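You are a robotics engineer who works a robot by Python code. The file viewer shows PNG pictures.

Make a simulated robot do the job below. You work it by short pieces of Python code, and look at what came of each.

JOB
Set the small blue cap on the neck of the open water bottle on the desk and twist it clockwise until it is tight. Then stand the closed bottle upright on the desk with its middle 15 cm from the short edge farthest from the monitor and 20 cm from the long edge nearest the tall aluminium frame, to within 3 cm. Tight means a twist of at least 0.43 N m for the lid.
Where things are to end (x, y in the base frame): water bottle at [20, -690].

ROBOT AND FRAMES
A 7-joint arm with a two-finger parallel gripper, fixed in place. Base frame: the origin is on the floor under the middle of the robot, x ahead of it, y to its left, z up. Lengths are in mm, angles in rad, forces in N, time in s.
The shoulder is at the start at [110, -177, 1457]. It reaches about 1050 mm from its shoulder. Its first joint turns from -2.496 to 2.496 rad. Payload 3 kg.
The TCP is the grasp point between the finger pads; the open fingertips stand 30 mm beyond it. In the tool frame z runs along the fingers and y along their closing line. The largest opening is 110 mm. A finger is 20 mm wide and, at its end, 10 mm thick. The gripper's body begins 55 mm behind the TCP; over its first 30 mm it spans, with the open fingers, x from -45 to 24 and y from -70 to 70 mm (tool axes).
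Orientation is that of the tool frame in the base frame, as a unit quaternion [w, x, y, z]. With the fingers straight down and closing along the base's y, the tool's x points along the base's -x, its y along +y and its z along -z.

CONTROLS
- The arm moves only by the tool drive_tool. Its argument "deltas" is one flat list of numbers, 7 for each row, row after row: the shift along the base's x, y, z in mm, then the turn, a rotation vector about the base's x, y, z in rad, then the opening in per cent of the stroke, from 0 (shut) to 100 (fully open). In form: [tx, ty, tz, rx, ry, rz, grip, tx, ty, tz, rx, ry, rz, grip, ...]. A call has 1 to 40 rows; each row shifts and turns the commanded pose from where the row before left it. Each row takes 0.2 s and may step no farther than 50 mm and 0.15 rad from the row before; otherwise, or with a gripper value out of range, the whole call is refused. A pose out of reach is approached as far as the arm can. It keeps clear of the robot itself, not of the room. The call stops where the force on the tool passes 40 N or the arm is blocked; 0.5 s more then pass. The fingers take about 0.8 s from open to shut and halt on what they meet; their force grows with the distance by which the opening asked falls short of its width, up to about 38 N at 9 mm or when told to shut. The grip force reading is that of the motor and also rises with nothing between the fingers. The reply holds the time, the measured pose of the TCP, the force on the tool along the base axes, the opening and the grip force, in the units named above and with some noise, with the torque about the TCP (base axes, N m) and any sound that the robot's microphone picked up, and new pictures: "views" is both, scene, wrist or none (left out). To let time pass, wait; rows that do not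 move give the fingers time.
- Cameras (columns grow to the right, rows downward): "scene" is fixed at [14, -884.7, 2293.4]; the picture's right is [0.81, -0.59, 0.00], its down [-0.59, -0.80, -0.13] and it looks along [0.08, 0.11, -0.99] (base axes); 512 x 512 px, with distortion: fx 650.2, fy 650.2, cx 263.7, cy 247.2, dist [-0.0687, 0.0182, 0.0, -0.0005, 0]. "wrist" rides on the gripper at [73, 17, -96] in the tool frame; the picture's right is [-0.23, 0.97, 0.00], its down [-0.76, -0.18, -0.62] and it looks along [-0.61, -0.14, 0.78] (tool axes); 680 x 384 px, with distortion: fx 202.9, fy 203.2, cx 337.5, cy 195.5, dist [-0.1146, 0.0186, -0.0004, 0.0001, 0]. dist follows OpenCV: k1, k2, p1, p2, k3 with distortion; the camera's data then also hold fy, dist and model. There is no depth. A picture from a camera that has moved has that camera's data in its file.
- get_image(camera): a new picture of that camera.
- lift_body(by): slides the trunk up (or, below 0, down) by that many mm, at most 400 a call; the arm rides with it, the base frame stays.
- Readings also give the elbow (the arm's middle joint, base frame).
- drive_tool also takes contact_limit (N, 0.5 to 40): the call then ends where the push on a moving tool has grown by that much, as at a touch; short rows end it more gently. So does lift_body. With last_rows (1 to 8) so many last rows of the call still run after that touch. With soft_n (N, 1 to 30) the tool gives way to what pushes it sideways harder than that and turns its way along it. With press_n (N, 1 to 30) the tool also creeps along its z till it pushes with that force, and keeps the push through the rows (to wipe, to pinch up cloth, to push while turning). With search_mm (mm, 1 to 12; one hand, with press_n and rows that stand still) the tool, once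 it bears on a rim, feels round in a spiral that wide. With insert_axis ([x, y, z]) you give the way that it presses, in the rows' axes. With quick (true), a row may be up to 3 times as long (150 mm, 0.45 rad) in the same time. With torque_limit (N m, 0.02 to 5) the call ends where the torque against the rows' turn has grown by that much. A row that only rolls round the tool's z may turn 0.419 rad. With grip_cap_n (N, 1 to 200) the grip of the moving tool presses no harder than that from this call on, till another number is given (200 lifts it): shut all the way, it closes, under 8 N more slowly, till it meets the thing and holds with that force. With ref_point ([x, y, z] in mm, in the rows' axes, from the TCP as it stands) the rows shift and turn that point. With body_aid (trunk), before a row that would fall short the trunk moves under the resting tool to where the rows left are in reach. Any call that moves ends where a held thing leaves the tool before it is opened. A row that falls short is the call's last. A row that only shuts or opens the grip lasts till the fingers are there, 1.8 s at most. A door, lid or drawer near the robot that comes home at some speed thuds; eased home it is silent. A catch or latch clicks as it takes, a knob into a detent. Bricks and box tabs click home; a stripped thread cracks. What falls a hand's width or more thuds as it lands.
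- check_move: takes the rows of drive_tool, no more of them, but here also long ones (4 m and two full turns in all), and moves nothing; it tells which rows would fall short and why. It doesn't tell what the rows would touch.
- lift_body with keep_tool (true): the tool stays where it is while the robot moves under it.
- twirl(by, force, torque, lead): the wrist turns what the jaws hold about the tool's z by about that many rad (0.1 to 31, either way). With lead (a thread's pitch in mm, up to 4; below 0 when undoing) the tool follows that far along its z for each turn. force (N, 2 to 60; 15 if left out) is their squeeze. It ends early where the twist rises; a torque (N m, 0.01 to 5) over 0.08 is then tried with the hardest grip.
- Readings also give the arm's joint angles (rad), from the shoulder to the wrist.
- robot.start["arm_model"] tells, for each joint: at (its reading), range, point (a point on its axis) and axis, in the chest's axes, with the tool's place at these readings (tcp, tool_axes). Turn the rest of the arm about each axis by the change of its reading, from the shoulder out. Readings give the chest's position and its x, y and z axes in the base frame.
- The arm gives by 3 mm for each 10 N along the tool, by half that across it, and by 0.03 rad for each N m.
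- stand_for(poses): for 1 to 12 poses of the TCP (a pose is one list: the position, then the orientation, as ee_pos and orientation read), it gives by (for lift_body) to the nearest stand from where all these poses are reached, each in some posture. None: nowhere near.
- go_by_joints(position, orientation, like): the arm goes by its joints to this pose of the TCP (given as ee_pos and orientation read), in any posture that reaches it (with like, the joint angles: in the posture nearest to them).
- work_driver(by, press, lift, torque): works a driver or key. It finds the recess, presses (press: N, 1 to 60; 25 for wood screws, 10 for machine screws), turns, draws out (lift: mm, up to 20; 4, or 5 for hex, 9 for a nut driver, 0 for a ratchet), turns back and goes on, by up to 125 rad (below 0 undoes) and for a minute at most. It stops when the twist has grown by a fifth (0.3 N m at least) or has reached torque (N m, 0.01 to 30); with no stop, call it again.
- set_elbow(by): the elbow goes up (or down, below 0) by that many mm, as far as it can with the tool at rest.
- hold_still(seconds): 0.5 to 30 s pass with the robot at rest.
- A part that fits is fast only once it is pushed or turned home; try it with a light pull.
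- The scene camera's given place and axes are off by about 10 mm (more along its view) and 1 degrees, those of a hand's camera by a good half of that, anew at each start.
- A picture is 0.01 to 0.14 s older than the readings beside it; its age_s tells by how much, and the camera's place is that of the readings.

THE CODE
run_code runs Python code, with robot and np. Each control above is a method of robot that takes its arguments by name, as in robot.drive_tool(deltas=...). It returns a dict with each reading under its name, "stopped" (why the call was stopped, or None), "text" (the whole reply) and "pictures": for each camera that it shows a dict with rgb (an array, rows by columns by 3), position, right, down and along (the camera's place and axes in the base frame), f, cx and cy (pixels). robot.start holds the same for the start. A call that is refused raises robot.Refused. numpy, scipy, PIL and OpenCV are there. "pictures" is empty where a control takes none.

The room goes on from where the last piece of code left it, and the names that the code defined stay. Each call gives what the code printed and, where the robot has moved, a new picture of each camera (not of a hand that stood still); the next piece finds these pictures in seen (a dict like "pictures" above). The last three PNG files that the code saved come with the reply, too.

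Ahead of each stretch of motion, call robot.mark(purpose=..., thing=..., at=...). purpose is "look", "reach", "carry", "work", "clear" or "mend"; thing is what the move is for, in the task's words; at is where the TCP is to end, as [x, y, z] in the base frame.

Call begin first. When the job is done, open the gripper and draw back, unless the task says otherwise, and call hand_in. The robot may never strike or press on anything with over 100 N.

Request:
begin()

```text
The code runs in /workdir/runs/start0.
clock: 0.0
ee_pos: [-283.7, -706.7, 1231.2]
orientation: [0.001, 0.0, 1.0, 0.001]
contact_force: [0.3, 0.3, 0.0]
moment: [-0.02, -0.01, 0.02]
width: 110.1
finger_force: 0.1
joint angles: [1.726, 0.653, 0.307, 0.03, -0.241, -0.667, -2.41]
elbow: [-122.9, -559.5, 1443.4]
trunk travel left (down, up): [-764.0, 126.0]
chest position: [-2.2, -4.2, 1371.2]
chest axes: [[1.0, 0.0, 0.001], [0.0, 1.0, 0.0034], [-0.001, -0.0034, 1.0]]
at 0 s; pictures: scene, wrist
```

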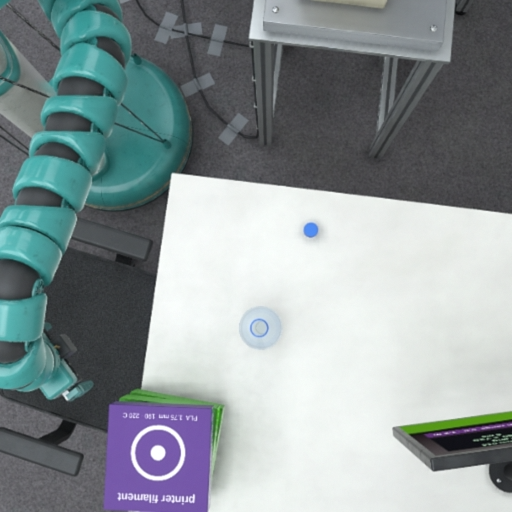

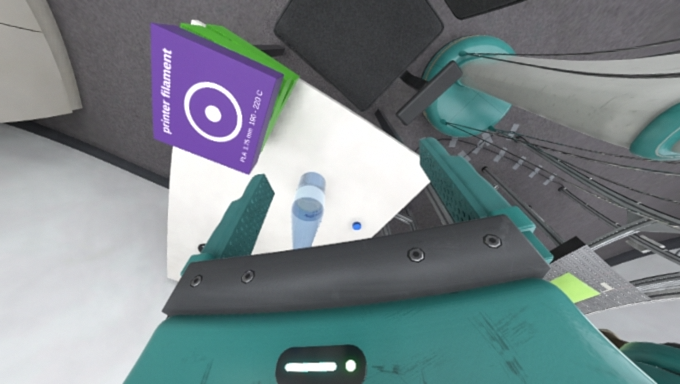

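```python
import cv2, json
from PIL import Image
print(robot.start.keys())
for k,v in robot.start.items():
    if k!='pictures': print(k, v)
P=robot.start['pictures']
for c in P:
    print(c,{k:v for k,v in P[c].items() if k!='rgb'})
def crop(img,x0,y0,x1,y1,s,name):
    Image.fromarray(np.asarray(img)[y0:y1,x0:x1].astype(np.uint8)).resize(((x1-x0)*s,(y1-y0)*s),Image.BICUBIC).save(name)
crop(P['scene']['rgb'],210,200,350,370,6,'a.png')
crop(P['wrist']['rgb'],270,150,390,270,8,'b.png')
```

```text
dict_keys(['stopped', 'text', 'clock', 'ee_pos', 'orientation', 'contact_force', 'moment', 'width', 'finger_force', 'joint angles', 'elbow', 'trunk travel left (down, up)', 'chest position', 'chest axes', 'pictures', 'arm_model'])
stopped None
text clock: 0.0
ee_pos: [-283.7, -706.7, 1231.2]
orientation: [0.001, 0.0, 1.0, 0.001]
contact_force: [0.3, 0.3, 0.0]
moment: [-0.02, -0.01, 0.02]
width: 110.1
finger_force: 0.1
joint angles: [1.726, 0.653, 0.307, 0.03, -0.241, -0.667, -2.41]
elbow: [-122.9, -559.5, 1443.4]
trunk travel left (down, up): [-764.0, 126.0]
chest position: [-2.2, -4.2, 1371.2]
chest axes: [[1.0, 0.0, 0.001], [0.0, 1.0, 0.0034], [-0.001, -0.0034, 1.0]]
clock 0.0
ee_pos [-283.7, -706.7, 1231.2]
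orientation [0.001, 0.0, 1.0, 0.001]
contact_force [0.3, 0.3, 0.0]
moment [-0.02, -0.01, 0.02]
width 110.1
finger_force 0.1
joint angles [1.726, 0.653, 0.307, 0.03, -0.241, -0.667, -2.41]
elbow [-122.9, -559.5, 1443.4]
trunk travel left (down, up) [-764.0, 126.0]
chest position [-2.2, -4.2, 1371.2]
chest axes [[1.0, 0.0, 0.001], [0.0, 1.0, 0.0034], [-0.001, -0.0034, 1.0]]
arm_model {'at': [1.72683, 0.6531, 0.30805, 0.03054, -0.24173, -0.66741, -2.4096], 'range': [[-2.46091, 2.46091], [-0.41888, 0.64577], [-0.62832, 0.62832], [-0.29671, 0.64577], [-2.86234, 2.86234], [-0.68068, 0.68068], [-3.00197, 3.00197]], 'point': [[111.5, -172.3, 85.6], [95.4, -274.0, -67.8], [57.7, -387.1, -19.2], [-120.6, -553.1, 73.0], [-164.6, -592.5, 100.5], [-281.7, -697.9, 59.5], [-281.7, -698.2, -0.5]], 'axis': [[-0.001, -0.0034, -1.0], [-2.9636, 0.4661, 0.0015], [-0.1196, -0.7546, -1.8483], [-2.8935, 2.6174, -0.8814], [-0.6755, -0.6046, 0.4221], [-2.0043, 2.2322, -0.0104], [-0.0008, -0.0054, -1.0]], 'slides': [False, False, False, False, False, False, False], 'tcp': [-281.9, -698.9, -135.5], 'tool_axes': [[-1.0, 0.0004, 0.0008], [0.0004, 1.0, -0.0054], [-0.0008, -0.0054, -1.0]]}
scene {'position': array([  14. , -884.7, 2293.4]), 'right': array([ 0.8063, -0.5916,  0.    ]), 'down': array([-0.5863, -0.7992, -0.1324]), 'along': array([ 0.0783,  0.1067, -0.9912]), 'f': 650.2, 'cx': 263.7, 'cy': 247.2, 'fy': 650.2, 'dist': array([-0.0687,  0.0182,  0.    , -0.0005,  0.    ]), 'model': 'radial', 'age_s': 0.063}
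wrist {'position': array([-357.9, -689.9, 1326. ]), 'right': array([0.2273, 0.9739, 0.0016]), 'down': array([ 0.7612, -0.1786,  0.6235]), 'along': array([ 0.6074, -0.1405, -0.7818]), 'f': 202.9, 'cx': 337.5, 'cy': 195.5, 'fy': 203.2, 'dist': array([-1.146e-01,  1.860e-02, -4.000e-04,  1.000e-04,  0.000e+00]), 'model': 'radial', 'age_s': 0.039}
at 0 s; pictures: a.png, b.png
```

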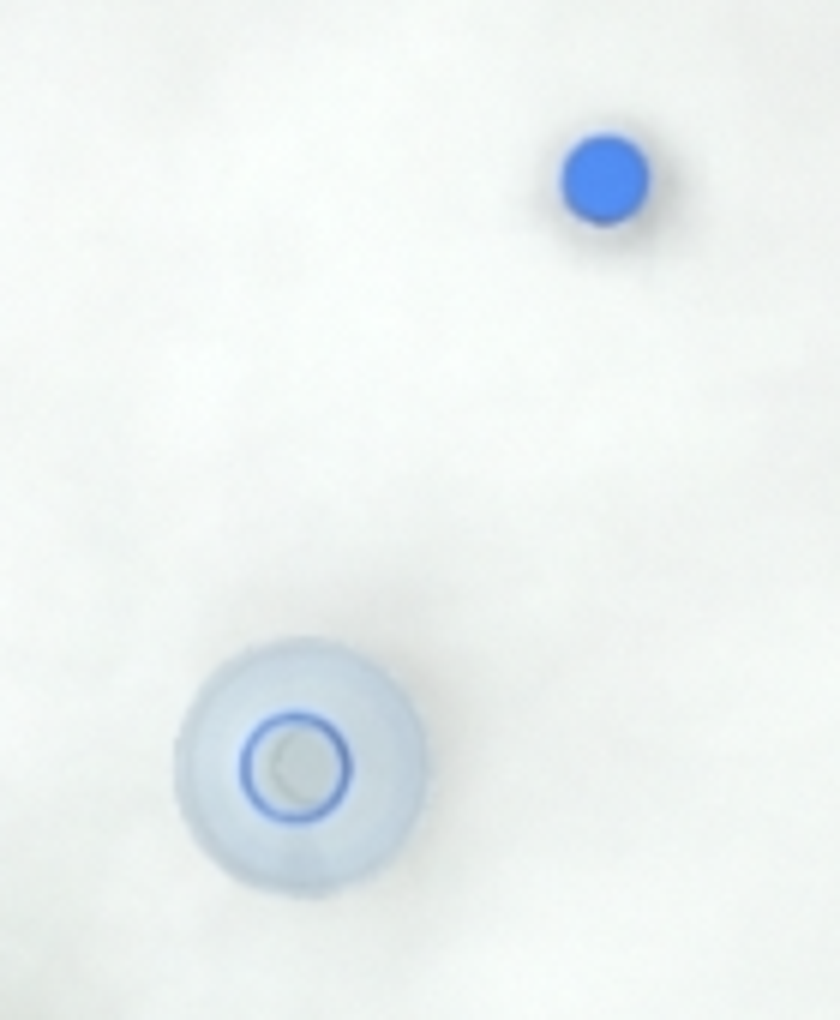

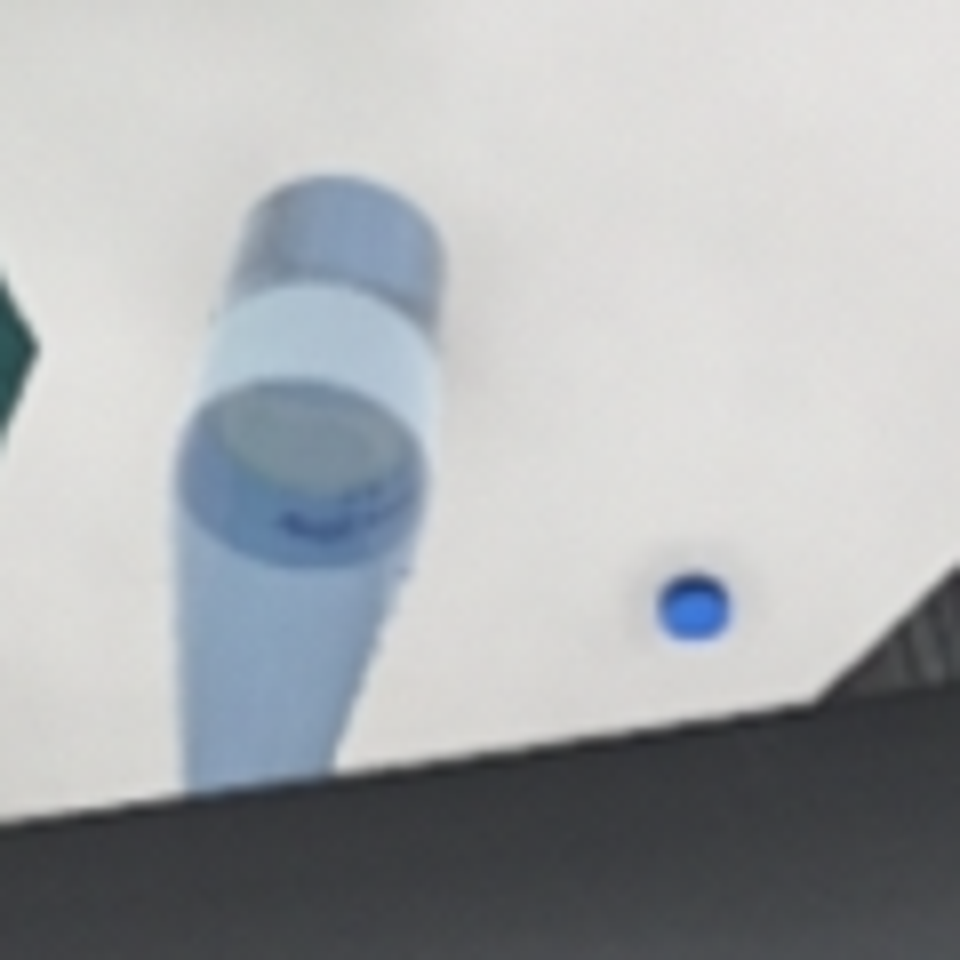

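```python
from scipy.spatial.transform import Rotation as Rot
def Kof(c): return np.array([[c['f'],0,c['cx']],[0,c['fy'],c['cy']],[0,0,1.]])
def Rof(c): return np.array([c['right'],c['down'],c['along']],float)
def ray(c,u,v):
    p=cv2.undistortPointsIter(np.array([[[u,v]]],float),Kof(c),np.array(c['dist'],float),None,None,(cv2.TERM_CRITERIA_COUNT|cv2.TERM_CRITERIA_EPS,100,1e-9))[0,0]
    d=Rof(c).T@np.array([p[0],p[1],1]); return np.array(c['position'],float),d/np.linalg.norm(d)
def proj(c,X):
    X=np.atleast_2d(np.array(X,float)); q=(X-np.array(c['position']))@Rof(c).T
    return cv2.projectPoints(q,np.zeros(3),np.zeros(3),Kof(c),np.array(c['dist'],float))[0][:,0]
def onz(c,u,v,z):
    o,d=ray(c,u,v); return o+d*(z-o[2])/d[2]
def tri(rs):
    A=np.zeros((3,3));b=np.zeros(3)
    for o,d in rs:
        M=np.eye(3)-np.outer(d,d);A+=M;b+=M@o
    X=np.linalg.solve(A,b); return X,[np.linalg.norm(np.cross(X-o,d)) for o,d in rs]
np.set_printoptions(precision=3,suppress=True)
S0,W0=P['scene'],P['wrist']
print('cap',tri([ray(S0,210+605/6-.5,200+179/6-.5),ray(W0,270+694/8-.5,150+614/8-.5)]))
print('corner',tri([ray(S0,171.5,173),ray(W0,430,181)]))
for z in (720,740,760,1000,1050,1080):
    print(z,onz(S0,210+302/6-.5,200+767/6-.5,z),onz(S0,210+296/6-.5,200+768/6-.5,z))
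crop(W0['rgb'],130,0,470,300,3,'a.png')
crop(S0['rgb'],0,0,512,512,2,'b.png')
```

```text
cap (array([ 249.382, -752.147,  765.64 ]), [np.float64(0.8444523260794907), np.float64(0.8444523260794669)])
corner (array([  62.83 , -466.597,  798.864]), [np.float64(13.507816588851782), np.float64(13.507816588851755)])
720 [  15.832 -866.557  720.   ] [  13.658 -865.456  720.   ]
740 [  15.809 -866.787  740.   ] [  13.662 -865.7    740.   ]
760 [  15.785 -867.018  760.   ] [  13.667 -865.945  760.   ]
1000 [  15.506 -869.785 1000.   ] [  13.719 -868.88  1000.   ]
1050 [  15.448 -870.362 1050.   ] [  13.73  -869.492 1050.   ]
1080 [  15.413 -870.708 1080.   ] [  13.736 -869.859 1080.   ]
at 0 s; pictures: a.png, b.png
```

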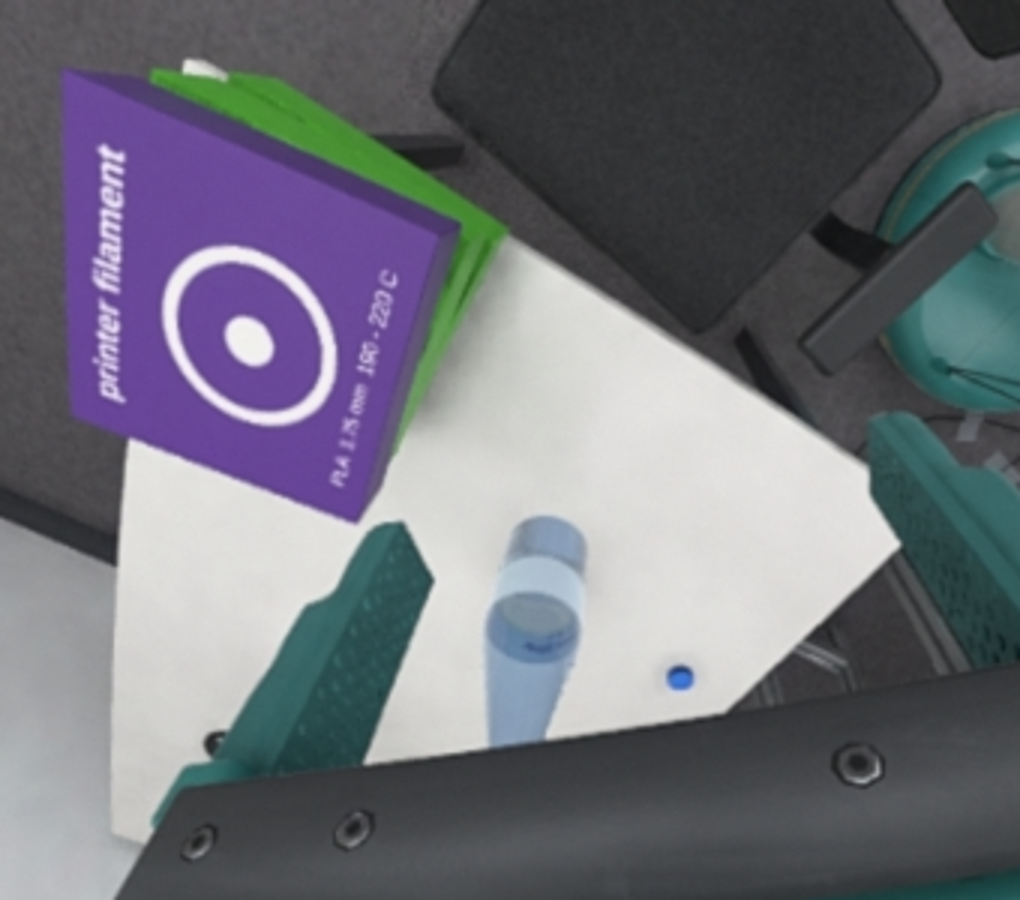

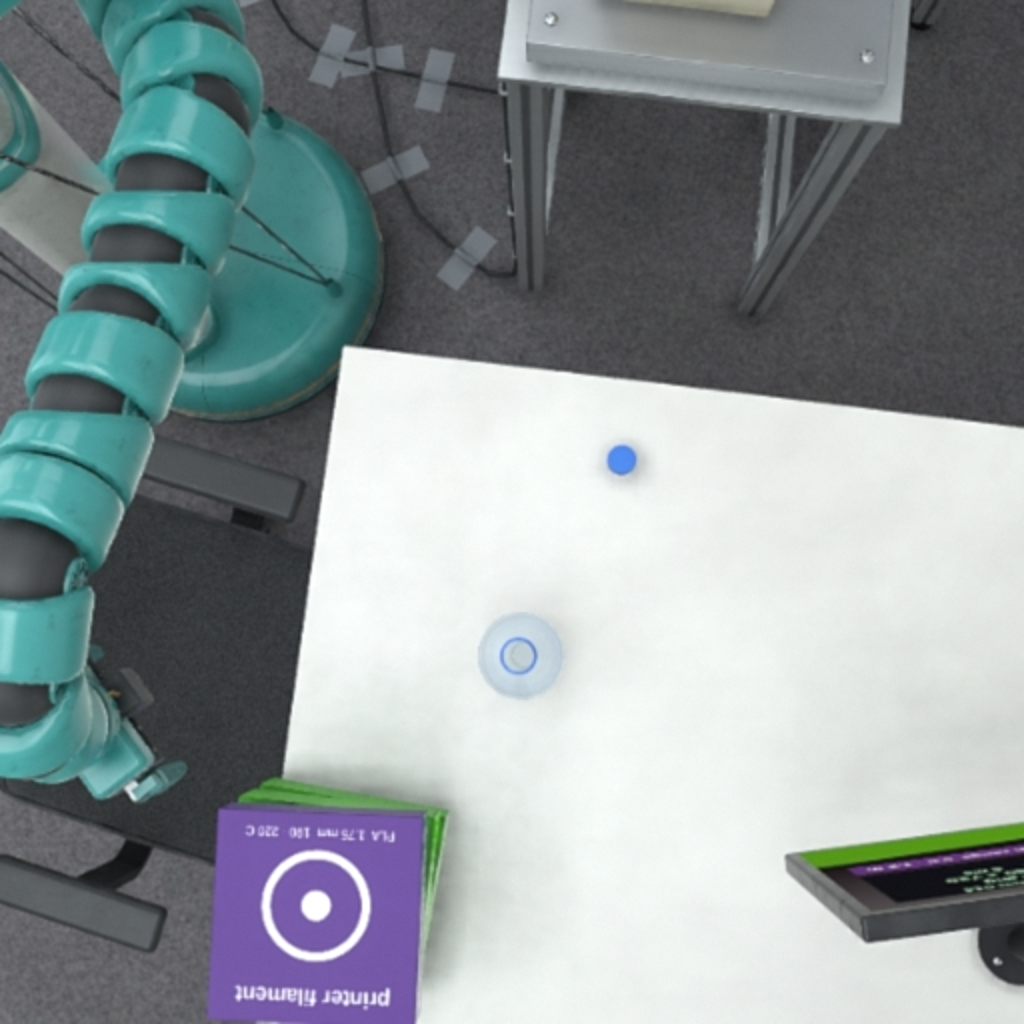

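```python
o,d=ray(W0,302.5,248); t=(15-o[0])/d[0]; print('bottle at occlusion',o+t*d)
print('bottle foot near edge',onz(W0,270+335/8-.5,150+175/8-.5,750))
for n,s,w in [('dot',(315/2-.5,906/2-.5),(130+250/3-.5,341/3-.5)),('c1',(219/2-.5,808/2-.5),(130+441/3-.5,234/3-.5)),('c2',(426/2-.5,813/2-.5),(130+357/3-.5,523/3-.5))]:
    print(n,tri([ray(S0,*s),ray(W0,*w)]))
for z in (730,750,770):
    c=onz(S0,171.5,173,z); a=onz(S0,511,213.3,z); b=onz(S0,141,388,z)
    ea=(a-c)/np.linalg.norm(a-c); eb=(b-c)/np.linalg.norm(b-c)
    print(z,c,ea,eb,ea@eb,c+150*ea+200*eb, 'wrist corner',onz(W0,430,181,z))
q=[0,0,1,0]
print(robot.stand_for(poses=[[249,-752,780]+q,[15,-868,1100]+q,[15,-868,1160]+q,[20,-690,1100]+q]))
r=robot.check_move(deltas=[204,-8,-25,0,0,0,80, 170,-15,-60,0,0,0,60, 130,-15,-140,0,0,0,60, 29,-7,-130,0,0,0,60, 0,0,-95,0,0,0,60]); print(r)
```

```text
bottle at occlusion [  15.    -863.594 1024.884]
bottle foot near edge [ -30.068 -854.746  750.   ]
dot (array([-307.206, -951.856,  930.863]), [np.float64(2.69867705934596), np.float64(2.698677059346009)])
c1 (array([-332.801, -810.608,  912.399]), [np.float64(0.03750719351202985), np.float64(0.03750719351209168)])
c2 (array([-160.619, -944.182,  933.881]), [np.float64(4.118585515663439), np.float64(4.1185855156636135)])
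730 [  63.31  -432.756  730.   ] [ 0.73  -0.683  0.   ] [-0.684 -0.729  0.   ] -0.0012807366749875595 [  36.005 -681.106  730.   ] wrist corner [ 116.539 -453.625  730.   ]
750 [  62.679 -438.537  750.   ] [ 0.73  -0.683  0.   ] [-0.684 -0.729  0.   ] -0.0012807366749874281 [  35.374 -686.887  750.   ] wrist corner [ 100.619 -461.553  750.   ]
770 [  62.048 -444.319  770.   ] [ 0.73  -0.683  0.   ] [-0.684 -0.729  0.   ] -0.0012807366749874485 [  34.743 -692.669  770.   ] wrist corner [  84.698 -469.482  770.   ]
{'stopped': None, 'text': 'by: None', 'by': None, 'pictures': {}}
{'stopped': None, 'text': 'would fall short: row 1, 2, 3, 4, 5 (row 1: joint 2, 3, 6 at its end (1 is at the shoulder); short by 31.0 mm and 0.0 rad; another posture of the arm reaches the last pose; with body_aid the robot looks for a place from which the rows are in reach)', 'would fall short': 'row 1, 2, 3, 4, 5 (row 1: joint 2, 3, 6 at its end (1 is at the shoulder); short by 31.0 mm and 0.0 rad; another posture of the arm reaches the last pose; with body_aid the robot looks for a place from which the rows are in reach)', 'pictures': {}}
at 0 s; pictures: scene, wrist
```

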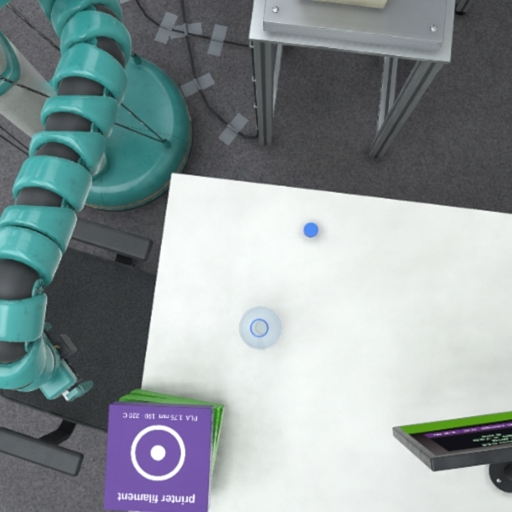

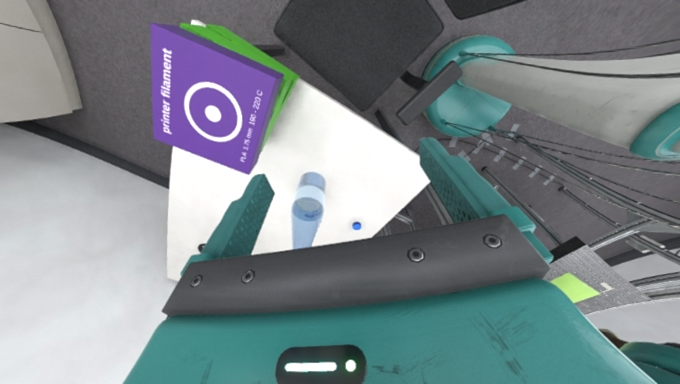

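```python
import time
AM=robot.start['arm_model']; CH0=np.array(robot.start['chest position']); CA=np.array(robot.start['chest axes'])
def fk(qj,lift=0,pts=False):
    T=np.eye(4); out=[]
    for i in range(7):
        p=np.array(AM['point'][i]); out.append((T@np.r_[p,1])[:3])
        R=Rot.from_rotvec(np.array(AM['axis'][i])*(qj[i]-AM['at'][i])).as_matrix()
        M=np.eye(4);M[:3,:3]=R;M[:3,3]=p-R@p;T=T@M
    tcp=(T@np.r_[AM['tcp'],1])[:3]; Rt=T[:3,:3]@np.array(AM['tool_axes']).T
    f=lambda x: CH0+[0,0,lift]+CA.T@x
    if pts: return np.array([f(x) for x in out+[tcp]])
    return f(tcp),CA.T@Rt
print(fk(AM['at'],pts=True))
t0=time.time()
for p in [[249,-752,780],[249,-752,900],[249,-752,1100],[249,-752,1200],[15,-868,1060],[15,-868,1100],[15,-868,1160],[15,-868,1250],[20,-690,1100],[20,-690,1200],[20,-690,1000]]:
    print(p,robot.stand_for(poses=[p+q])['by'],round(time.time()-t0,1))
```

```text
[[ 109.214 -176.791 1456.326]
 [  93.268 -277.969 1302.564]
 [  55.519 -391.235 1350.742]
 [-122.873 -557.548 1442.199]
 [-166.9   -597.042 1469.521]
 [-283.959 -702.302 1428.045]
 [-283.899 -702.398 1368.044]
 [-283.964 -702.639 1233.042]]
[249, -752, 780] -200.0 0.1
[249, -752, 900] -100.0 0.2
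[249, -752, 1100] -100.0 0.4
[249, -752, 1200] 0.0 0.5
[15, -868, 1060] 0.0 0.6
[15, -868, 1100] 0.0 0.7
[15, -868, 1160] 100.0 0.8
[15, -868, 1250] None 1.0
[20, -690, 1100] None 1.1
[20, -690, 1200] None 1.3
[20, -690, 1000] 100.0 1.4
at 0 s; pictures: scene, wrist
```

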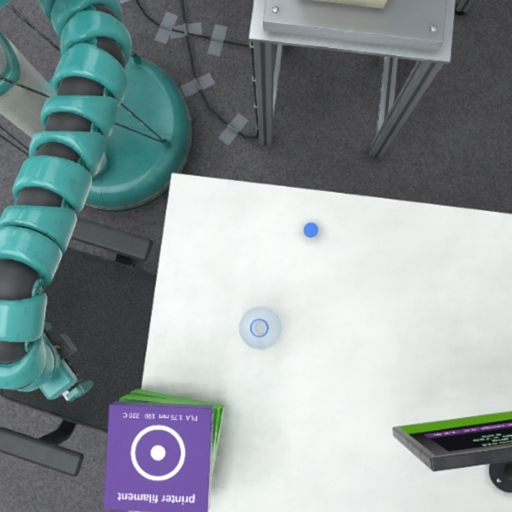

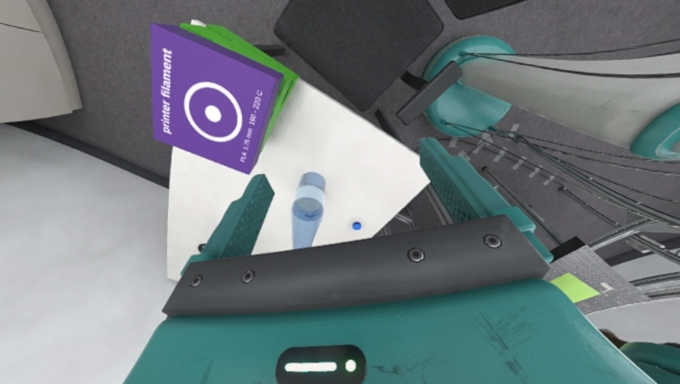

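```python
SH=np.array([109.2,-176.8])
for n,p in [('start',[-283.7,-706.7]),('cap',[249,-752]),('bottle',[15,-868]),('goal',[20,-690])]:
    print(n,np.linalg.norm(np.array(p)-SH))
u=np.array([20,-690])-SH;u/=np.linalg.norm(u)
rs=[480,500,520,540,560,590,620,660,700,750,800]
print('    ',rs)
for z in range(1250,740,-50):
    print(z,[robot.stand_for(poses=[list(SH+u*r)+[z]+q])['by'] for r in rs])
```

```text
start 659.6699326178207
cap 591.9451663794545
bottle 697.5894781316588
goal 520.8943078974852
     [480, 500, 520, 540, 560, 590, 620, 660, 700, 750, 800]
1250 [None, None, None, None, None, None, 100.0, 0.0, None, None, None]
1200 [None, None, None, None, None, 0.0, 0.0, 0.0, 100.0, None, None]
1150 [None, None, None, None, None, None, 0.0, 0.0, None, None, None]
1100 [None, None, None, None, None, -100.0, 0.0, 0.0, 0.0, None, None]
1050 [100.0, 100.0, 100.0, 100.0, 100.0, 100.0, 0.0, 0.0, None, None, None]
1000 [100.0, 100.0, 100.0, 100.0, 100.0, 0.0, 0.0, -100.0, -100.0, None, None]
950 [0.0, 0.0, 0.0, 0.0, 0.0, 0.0, -100.0, -100.0, None, None, None]
900 [0.0, 0.0, 0.0, 0.0, 0.0, 0.0, -100.0, -200.0, -200.0, None, None]
850 [0.0, 0.0, 0.0, 0.0, -100.0, -100.0, -200.0, -200.0, None, None, None]
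800 [0.0, 0.0, -100.0, -100.0, -100.0, -100.0, -200.0, -300.0, -300.0, None, None]
750 [-100.0, -100.0, -100.0, -100.0, -200.0, -200.0, -300.0, -300.0, None, None, None]
at 0 s; pictures: scene, wrist
```

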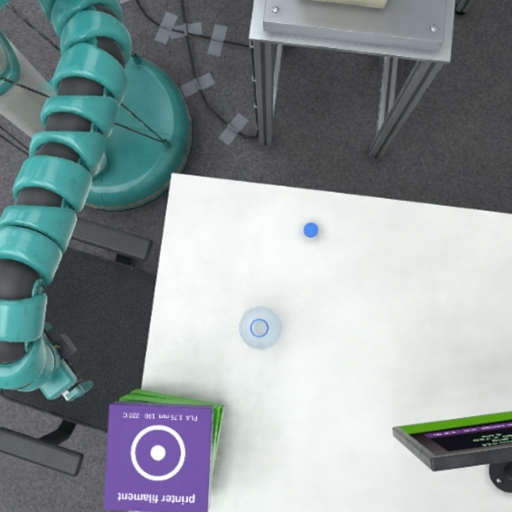

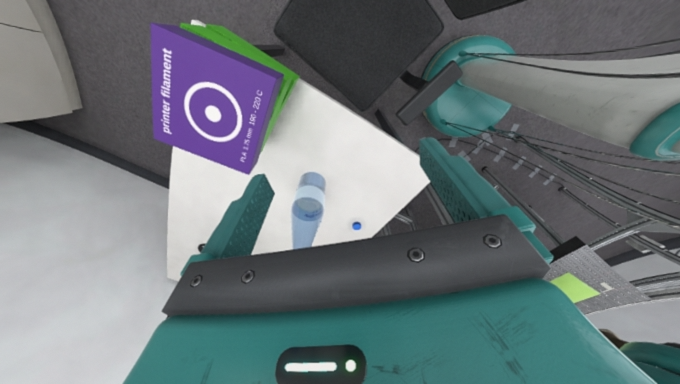

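```python
from scipy.optimize import least_squares
RG=np.array(AM['range'])
R0=np.diag([-1.,1,-1])
def Ryaw(a): return Rot.from_rotvec([0,0,a]).as_matrix()@R0
def ik(p,R,q0,lift=0,w=0.01):
    q0=np.clip(q0,RG[:,0]+1e-4,RG[:,1]-1e-4)
    def f(x):
        a,b=fk(x,lift); return np.r_[a-p,300*Rot.from_matrix(b@R.T).as_rotvec(),w*(x-q0)]
    s=least_squares(f,q0,bounds=(RG[:,0],RG[:,1]),max_nfev=60)
    return s.x,np.linalg.norm(s.fun[:6])
rng=np.random.default_rng(0)
for n,p,l in [('cap',[249,-752,780],-200),('bottle',[15,-868,1080],0),('bottle',[15,-868,1080],120),('goal',[20,-690,1080],120),('goal',[20,-690,1040],120),('goal',[20,-690,1000],120)]:
    print(n,p,l, ik(np.array(p),R0,np.array(AM['at']),l))
    for k in range(6):
        q0=rng.uniform(RG[:,0],RG[:,1]);q0[0]=1.5
        x,e=ik(np.array(p),R0,q0,l)
        if e<30: print('    ',x,round(e,1))
```

```text
cap [249, -752, 780] -200 (array([ 0.858,  0.558,  0.354, -0.126, -0.074, -0.382, -1.532]), np.float64(6.63672885119844e-05))
     [ 0.553  0.293  0.628  0.213  0.746 -0.681 -1.331] 4.7
     [ 0.542  0.277  0.495  0.029 -2.514  0.428  1.555] 0.0
     [ 0.559  0.274  0.487  0.04  -2.519  0.435  1.574] 0.0
bottle [15, -868, 1080] 0 (array([ 1.426,  0.524,  0.187,  0.079, -0.   , -0.628, -1.8  ]), np.float64(2.9394552012740883e-05))
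     [ 1.858  0.494 -0.136  0.139 -0.027 -0.681 -1.6  ] 0.0
     [ 1.858  0.494 -0.136  0.139 -0.027 -0.681 -1.6  ] 0.0
     [ 1.608  0.542  0.052  0.039 -0.006 -0.594 -1.713] 0.0
     [ 1.521  0.539  0.116  0.048 -0.011 -0.602 -1.756] 0.0
bottle [15, -868, 1080] 120 (array([ 1.62 ,  0.432,  0.044,  0.132,  0.025, -0.604, -1.699]), np.float64(6.584850668363458))
     [ 1.295  0.404  0.253 -0.086 -2.862  0.293  1.196] 26.7
     [ 1.62   0.432  0.044  0.132  0.025 -0.604 -1.699] 6.6
     [ 1.62   0.432  0.044  0.132  0.025 -0.604 -1.699] 6.6
     [ 1.62   0.432  0.044  0.132  0.025 -0.604 -1.699] 6.6
goal [20, -690, 1080] 120 (array([ 0.922,  0.554,  0.623, -0.125, -0.098, -0.367, -2.123]), np.float64(2.95126161178267e-06))
     [ 2.157  0.208 -0.33   0.226  2.62   0.544  1.375] 0.0
     [ 2.314  0.192 -0.424  0.187  2.462  0.512  1.408] 0.0
     [ 0.792  0.48   0.628 -0.297 -2.776  0.125  0.752] 11.9
     [ 1.19   0.18   0.628  0.382  1.241 -0.681 -1.234] 24.8
     [ 0.78   0.094  0.588  0.131 -2.02   0.463  1.413] 0.0
goal [20, -690, 1040] 120 (array([ 0.991,  0.508,  0.571, -0.133,  0.051, -0.34 , -2.159]), np.float64(2.9295845982915695e-05))
     [ 2.222  0.185 -0.348  0.192  2.561  0.49   1.402] 0.0
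     [ 0.589  0.173  0.587 -0.071 -2.016  0.364  0.913] 0.0
     [ 0.987  0.127  0.469  0.178 -2.277  0.466  1.486] 0.0
     [ 0.708  0.085  0.566  0.081 -1.971  0.419  1.309] 0.0
goal [20, -690, 1000] 120 (array([ 1.027,  0.46 ,  0.533, -0.124,  0.2  , -0.33 , -2.197]), np.float64(0.00025253742114457256))
     [ 1.338  0.169  0.246  0.217 -2.713  0.481  1.49 ] 0.0
     [ 2.206  0.184 -0.505  0.354 -0.938 -0.678 -2.058] 0.0
     [ 2.384  0.435 -0.386 -0.297  2.369  0.088  2.267] 0.0
     [ 1.221  0.166  0.525  0.376  1.02  -0.678 -1.286] 0.0
     [ 0.854  0.404  0.628 -0.07   0.366 -0.4   -2.229] 0.0
at 0 s; pictures: none, as the robot has not moved
```

```python
rs=list(range(480,740,20)); print('    ',rs)
for z in range(1260,860,-20):
    row=[]
    for r in rs:
        x,e=ik(np.r_[SH+u*r,z],R0,np.array([1.2,.55,.35,-.05,0,-.45,-2]),0)
        row.append('%4d'%e)
    print(z,' '.join(row))
def az(p): d=np.array(p[:2])-SH; return np.arctan2(d[1],d[0])
def pol(a,r,z): return np.r_[SH+r*np.array([np.cos(a),np.sin(a)]),z]
print(az([-283.7,-706.7]),az([15,-868]),az([249,-752]),az([20,-690]))
p0=np.array(robot.start['ee_pos'])
wps=[pol(-2.05,664,1222),pol(-1.87,665,1205),pol(-1.70,660,1185),pol(-1.55,650,1150),pol(-1.42,630,1085),pol(-1.332,592,1010),pol(-1.332,592,950)]
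dl=[];pp=p0
for w in wps: dl+=list(w-pp)+[0,0,0,60];pp=w;print(w)
print(robot.check_move(deltas=dl)['text'])
```

```text
[480, 500, 520, 540, 560, 580, 600, 620, 640, 660, 680, 700, 720]
1260  114   99   86   74   65   57   49   40   30   19    6   17   32
1240  104   89   74   61   50   41   33   24   14    3    0   12   26
1220   96   79   63   48   35   26   17    8    0    0    0    7   22
1200   89   72   55   38   22   10    1    0    0    0    0    3   18
1180   85   68   51   34   17    1    0    0    0    0    0    0   15
1160   83   67   51   35   18    2    0    0    0    0    0    0   13
1140   83   67   50   34   18    2    0    0    0    0    0    0   11
1120   79   63   47   31   15    0    0    0    0    0    0    0   10
1100   59   58   42   27   11    0    0    0    0    0    0    0   10
1080   42   34   28   20    5    0    0    0    0    0    0    0   10
1060   31   16   10    3    0    0    0    0    0    0    0    0   11
1040   17    5    0    0    0    0    0    0    0    0    0    0   13
1020    2    0    0    0    0    0    0    0    0    0    0    0   15
1000    0    0    0    0    0    0    0    0    0    0    0    1   18
980    0    0    0    0    0    0    0    0    0    0    0    4   21
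960    0    0    0    0    0    0    0    0    0    0    0    8   25
940    0    0    0    0    0    0    0    0    0    0    0   12   29
920    0    0    0    0    0    0    0    0    0    0    1   17   34
900    0    0    0    0    0    0    0    0    0    0    7   23   39
880    0    0    0    0    0    0    0    0    0    0   13   29   45
-2.2088098152043556 -1.7062465664439264 -1.3323733347282718 -1.742888460353714
[-196.952 -766.009 1222.   ]
[ -86.815 -812.255 1205.   ]
[  24.163 -831.299 1185.   ]
[ 122.717 -826.659 1150.   ]
[ 203.842 -799.651 1085.   ]
[ 249.228 -752.001 1010.   ]
[ 249.228 -752.001  950.   ]
every row is in reach
at 0 s; pictures: scene, wrist
```

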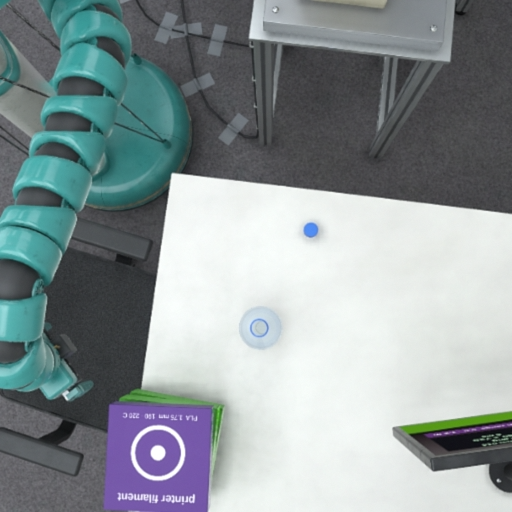

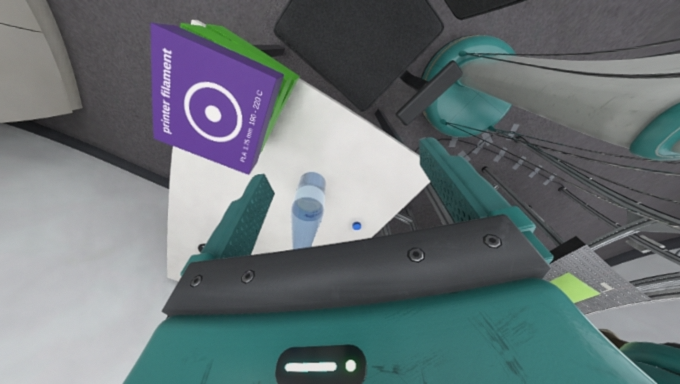

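```python
from scipy.interpolate import CubicSpline
LOG=[]; state=dict(robot.start); LOG.append(state)
def Rq(qq): return Rot.from_quat([qq[1],qq[2],qq[3],qq[0]]).as_matrix()
def rows_for(wps,R1=None,g0=None,g1=None,step=30,rstep=0.11,p0=None,Rs=None,nmin=2):
    p0=np.array(state['ee_pos']) if p0 is None else np.array(p0)
    Rs=Rq(state['orientation']) if Rs is None else Rs
    R1=Rs if R1 is None else R1
    pts=np.vstack([p0]+[np.array(w,float) for w in wps]); s=np.r_[0,np.cumsum(np.maximum(np.linalg.norm(np.diff(pts,axis=0),axis=1),1e-6))]
    cs=CubicSpline(s,pts,bc_type='natural'); rv=Rot.from_matrix(R1@Rs.T).as_rotvec()
    n=int(max(nmin,np.ceil(1.5*s[-1]/step),np.ceil(1.5*np.linalg.norm(rv)/rstep)))
    t=np.linspace(0,1,n+1); e=3*t**2-2*t**3; X=cs(e*s[-1]); g1=g0 if g1 is None else g1
    return [float(v) for i in range(n) for v in list(X[i+1]-X[i])+list(rv*(e[i+1]-e[i]))+[g0+(g1-g0)*t[i+1]]]
def keep(r,show=True):
    global state
    state=r; LOG.append(r)
    if show: print(r['text'])
    return r
dl=rows_for([pol(-2.05,664,1222),pol(-1.93,665,1212)],Ryaw(0.2),100,step=36)
print(robot.check_move(deltas=dl)['text'])
robot.mark(purpose='reach',thing='small blue cap',at=[249,-752,782])
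r=keep(robot.drive_tool(deltas=dl,views='both')); V1=r
crop(r['pictures']['wrist']['rgb'],130,0,470,300,3,'a.png')
```

```text
every row is in reach
clock: 2.7
ee_pos: [-124.7, -798.9, 1210.2]
orientation: [-0.001, -0.099, 0.995, 0.0]
contact_force: [0.1, -0.2, -0.1]
moment: [0.03, -0.02, -0.02]
width: 110.1
finger_force: 0.0
joint angles: [1.445, 0.625, 0.311, 0.054, -0.197, -0.675, -2.334]
elbow: [-6.6, -612.0, 1419.8]
joints allow a turn about the tool's z of: [5.236, -0.698]
trunk travel left (down, up): [-764.0, 126.0]
chest position: [-0.8, -3.7, 1370.7]
chest axes: [[1.0, 0.0, 0.0004], [0.0, 1.0, 0.0036], [-0.0004, -0.0036, 1.0]]
at 3 s; pictures: scene, wrist, a.png
```

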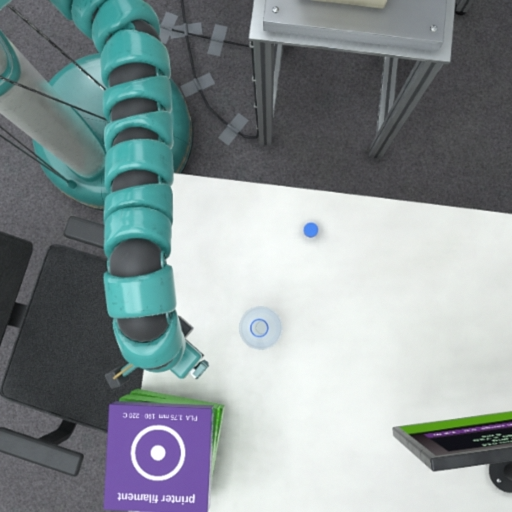

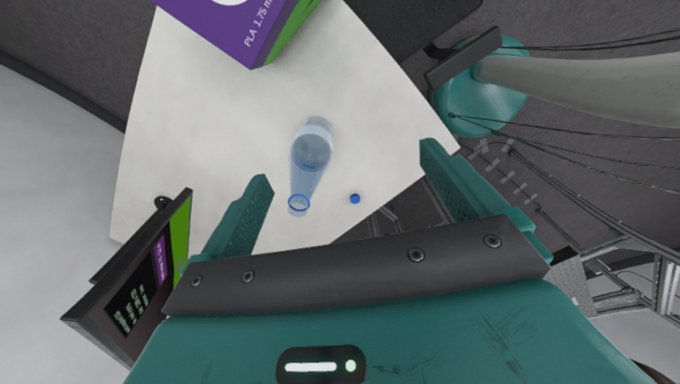

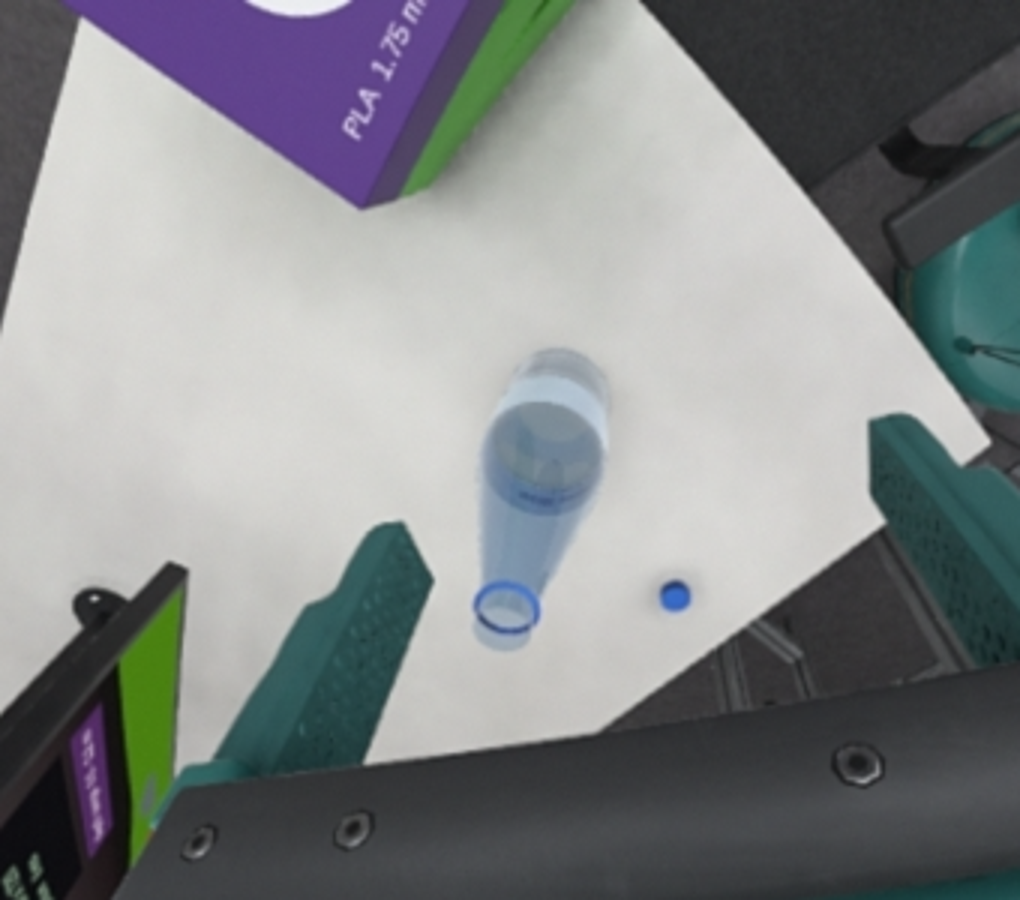

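```python
def avg(cam,n=6):
    ps=[robot.get_image(camera=cam)['pictures'][cam] for _ in range(n)]
    c=dict(ps[-1]); c['rgb']=np.mean([p['rgb'] for p in ps],0)
    for k in ('position','right','down','along'): c[k]=np.mean([p[k] for p in ps],0)
    return c
g=robot.get_image(camera='wrist'); print(g.keys(), g['text'])
W1=avg('wrist'); S1=avg('scene')
print(W1['position'],V1['pictures']['wrist']['position'])
print('ring',tri([ray(S0,210+296/6-.5,200+768/6-.5),ray(W1,130+507.5/3-.5,607.5/3-.5)]))
print('top',tri([ray(S0,210+296/6-.5,200+768/6-.5),ray(W1,130+502/3-.5,629/3-.5)]))
print('cap',tri([ray(S0,210+605/6-.5,200+179/6-.5),ray(W1,130+676/3-.5,599/3-.5)]))
print('cap ww',tri([ray(W0,270+694/8-.5,150+614/8-.5),ray(W1,130+676/3-.5,599/3-.5)]))
print('corner',tri([ray(S0,171.5,173),ray(W1,130+992/3-.5,442/3-.5)]))
crop(W1['rgb'],260,105,380,225,8,'a.png')
```

```text
dict_keys(['stopped', 'text', 'taken', 'pictures']) taken
[-199.9 -797.4 1308.3] [-199.9 -797.4 1308.3]
ring (array([  13.971, -868.824, 1052.37 ]), [np.float64(0.7371479175340899), np.float64(0.7371479175340557)])
top (array([  13.957, -869.091, 1070.033]), [np.float64(0.6828965887787206), np.float64(0.6828965887787025)])
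cap (array([ 250.089, -750.65 ,  762.333]), [np.float64(0.37900234670786065), np.float64(0.3790023467080046)])
cap ww (array([ 239.21 , -751.649,  775.139]), [np.float64(0.3755780760532471), np.float64(0.37557807605332727)])
corner (array([  59.658, -438.632,  761.985]), [np.float64(4.197075042972303), np.float64(4.19707504297227)])
at 3 s; pictures: a.png
```

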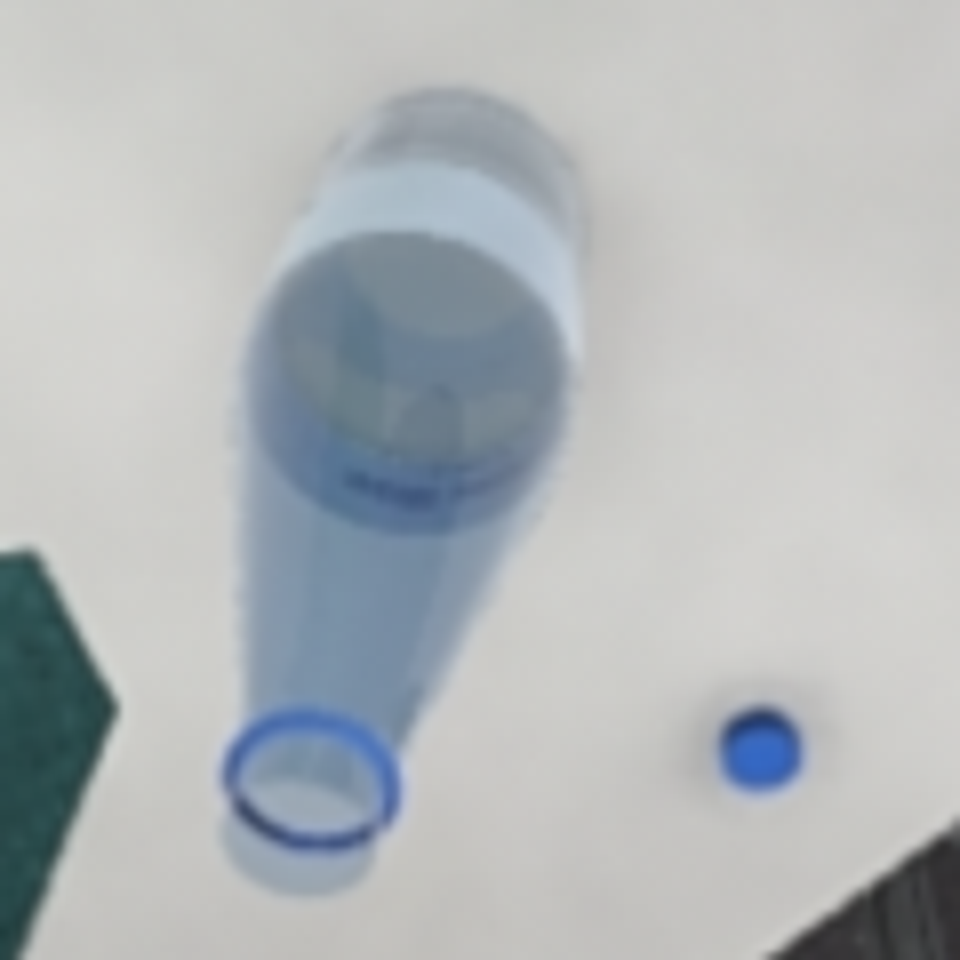

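```python
dl=rows_for([pol(-1.80,664,1197),pol(-1.66,660,1172)],Ryaw(0.5),100,90,step=36)
print(robot.check_move(deltas=dl)['text'])
r=keep(robot.drive_tool(deltas=dl)); V2=r
W2=avg('wrist'); S2=avg('scene')
crop(W2['rgb'],220,10,460,230,4,'a.png')
```

```text
every row is in reach
clock: 5.3
ee_pos: [52.5, -832.5, 1174.1]
orientation: [0.0, -0.247, 0.969, 0.002]
contact_force: [-0.3, 1.4, 0.3]
moment: [0.0, 0.01, -0.03]
width: 100.0
finger_force: 0.1
joint angles: [1.077, 0.599, 0.379, 0.065, -0.171, -0.661, -2.391]
elbow: [121.6, -623.5, 1388.9]
joints allow a turn about the tool's z of: [5.236, -0.524]
trunk travel left (down, up): [-764.0, 126.0]
chest position: [-0.5, -5.6, 1370.1]
chest axes: [[1.0, 0.0001, -0.0002], [-0.0001, 1.0, 0.0037], [0.0002, -0.0037, 1.0]]
at 5 s; pictures: scene, wrist, a.png
```

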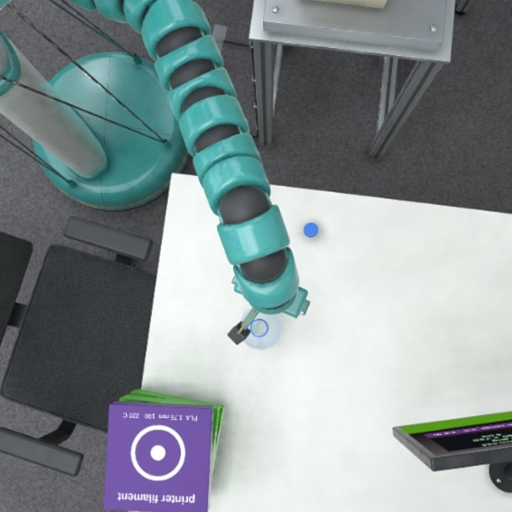

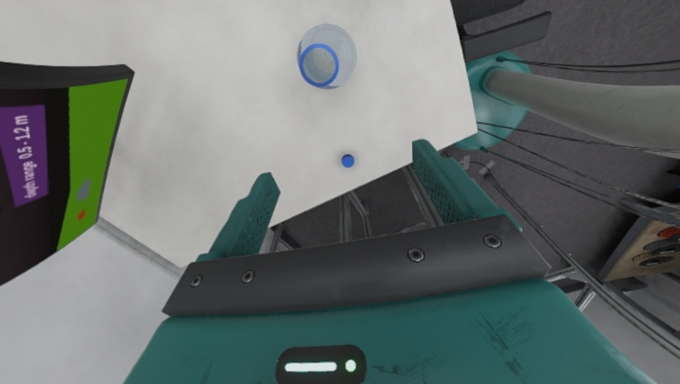

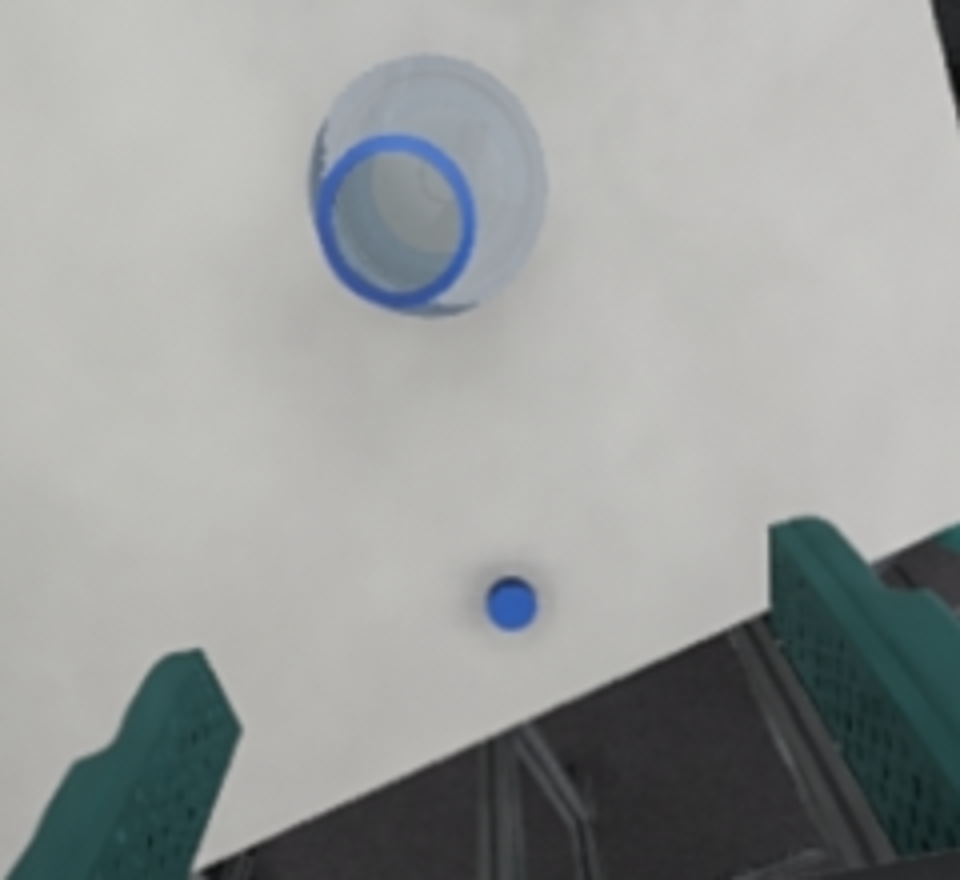

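```python
print('ring ww',tri([ray(W2,220+396/4-.5,10+222/4-.5),ray(W1,260+312/8-.5,105+780/8-.5)]))
print('cap ww',tri([ray(W0,270+694/8-.5,150+614/8-.5),ray(W1,260+761/8-.5,105+758/8-.5),ray(W2,220+512/4-.5,10+608/4-.5)]))
print('monitor corner',tri([ray(S0,393,428),ray(W2,133,70)]))
dl=rows_for([pol(-1.55,650,1150),pol(-1.42,630,1085),[243,-757,1010],[245,-751,950]],Ryaw(0.9),90,58,step=40)
print(len(dl)//7,robot.check_move(deltas=dl)['text'])
```

```text
ring ww (array([  -0.95 , -863.956, 1070.314]), [np.float64(0.5468255223172267), np.float64(0.546825522317073)])
cap ww (array([ 235.839, -752.059,  778.416]), [np.float64(0.6413934289965768), np.float64(1.1092917131405102), np.float64(0.6949279097696145)])
monitor corner (array([  108.522, -1214.723,   869.937]), [np.float64(10.71616659525477), np.float64(10.716166595254693)])
13 every row is in reach
at 5 s; pictures: scene, wrist
```

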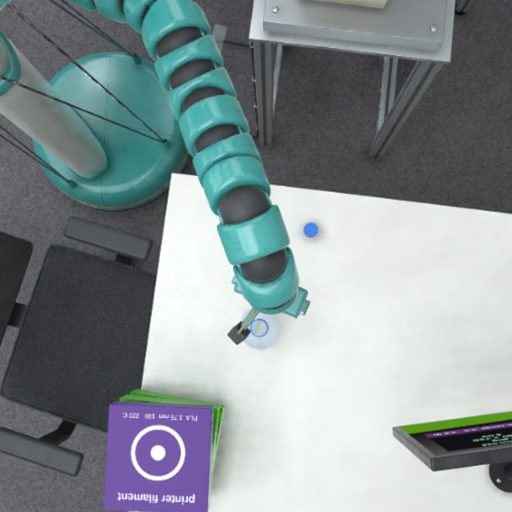

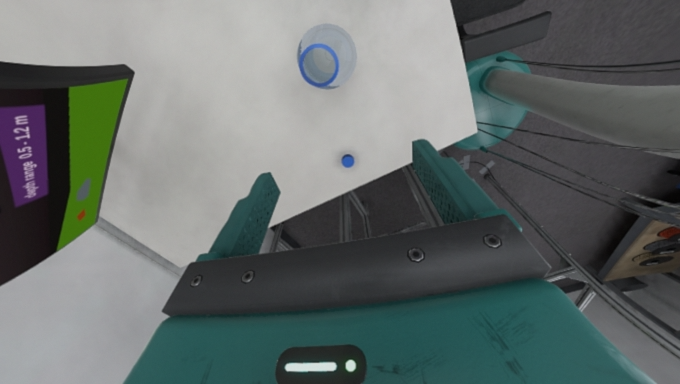

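```python
dl=rows_for([pol(-1.55,650,1152),pol(-1.43,630,1088),[231,-758,1010],[236,-752,950]],Ryaw(0.9),90,58,step=38)
print(robot.check_move(deltas=dl)['text'])
robot.mark(purpose='reach',thing='small blue cap',at=[236,-752,795])
r=keep(robot.drive_tool(deltas=dl)); V3=r
W3=avg('wrist'); S3=avg('scene')
crop(W3['rgb'],220,10,460,230,4,'a.png')
```

```text
every row is in reach
clock: 9.7
ee_pos: [235.2, -751.0, 950.0]
orientation: [0.0, -0.435, 0.9, -0.001]
contact_force: [-0.3, 1.1, -0.2]
moment: [0.01, 0.0, -0.03]
width: 63.7
finger_force: 0.0
joint angles: [0.717, 0.269, 0.534, 0.255, 0.74, -0.672, -2.155]
elbow: [166.7, -545.9, 1159.8]
joints allow a turn about the tool's z of: [5.236, -0.873]
trunk travel left (down, up): [-764.0, 126.0]
chest position: [1.2, -4.1, 1370.3]
chest axes: [[1.0, -0.0001, -0.0006], [0.0001, 1.0, 0.0032], [0.0006, -0.0032, 1.0]]
at 10 s; pictures: scene, wrist, a.png
```

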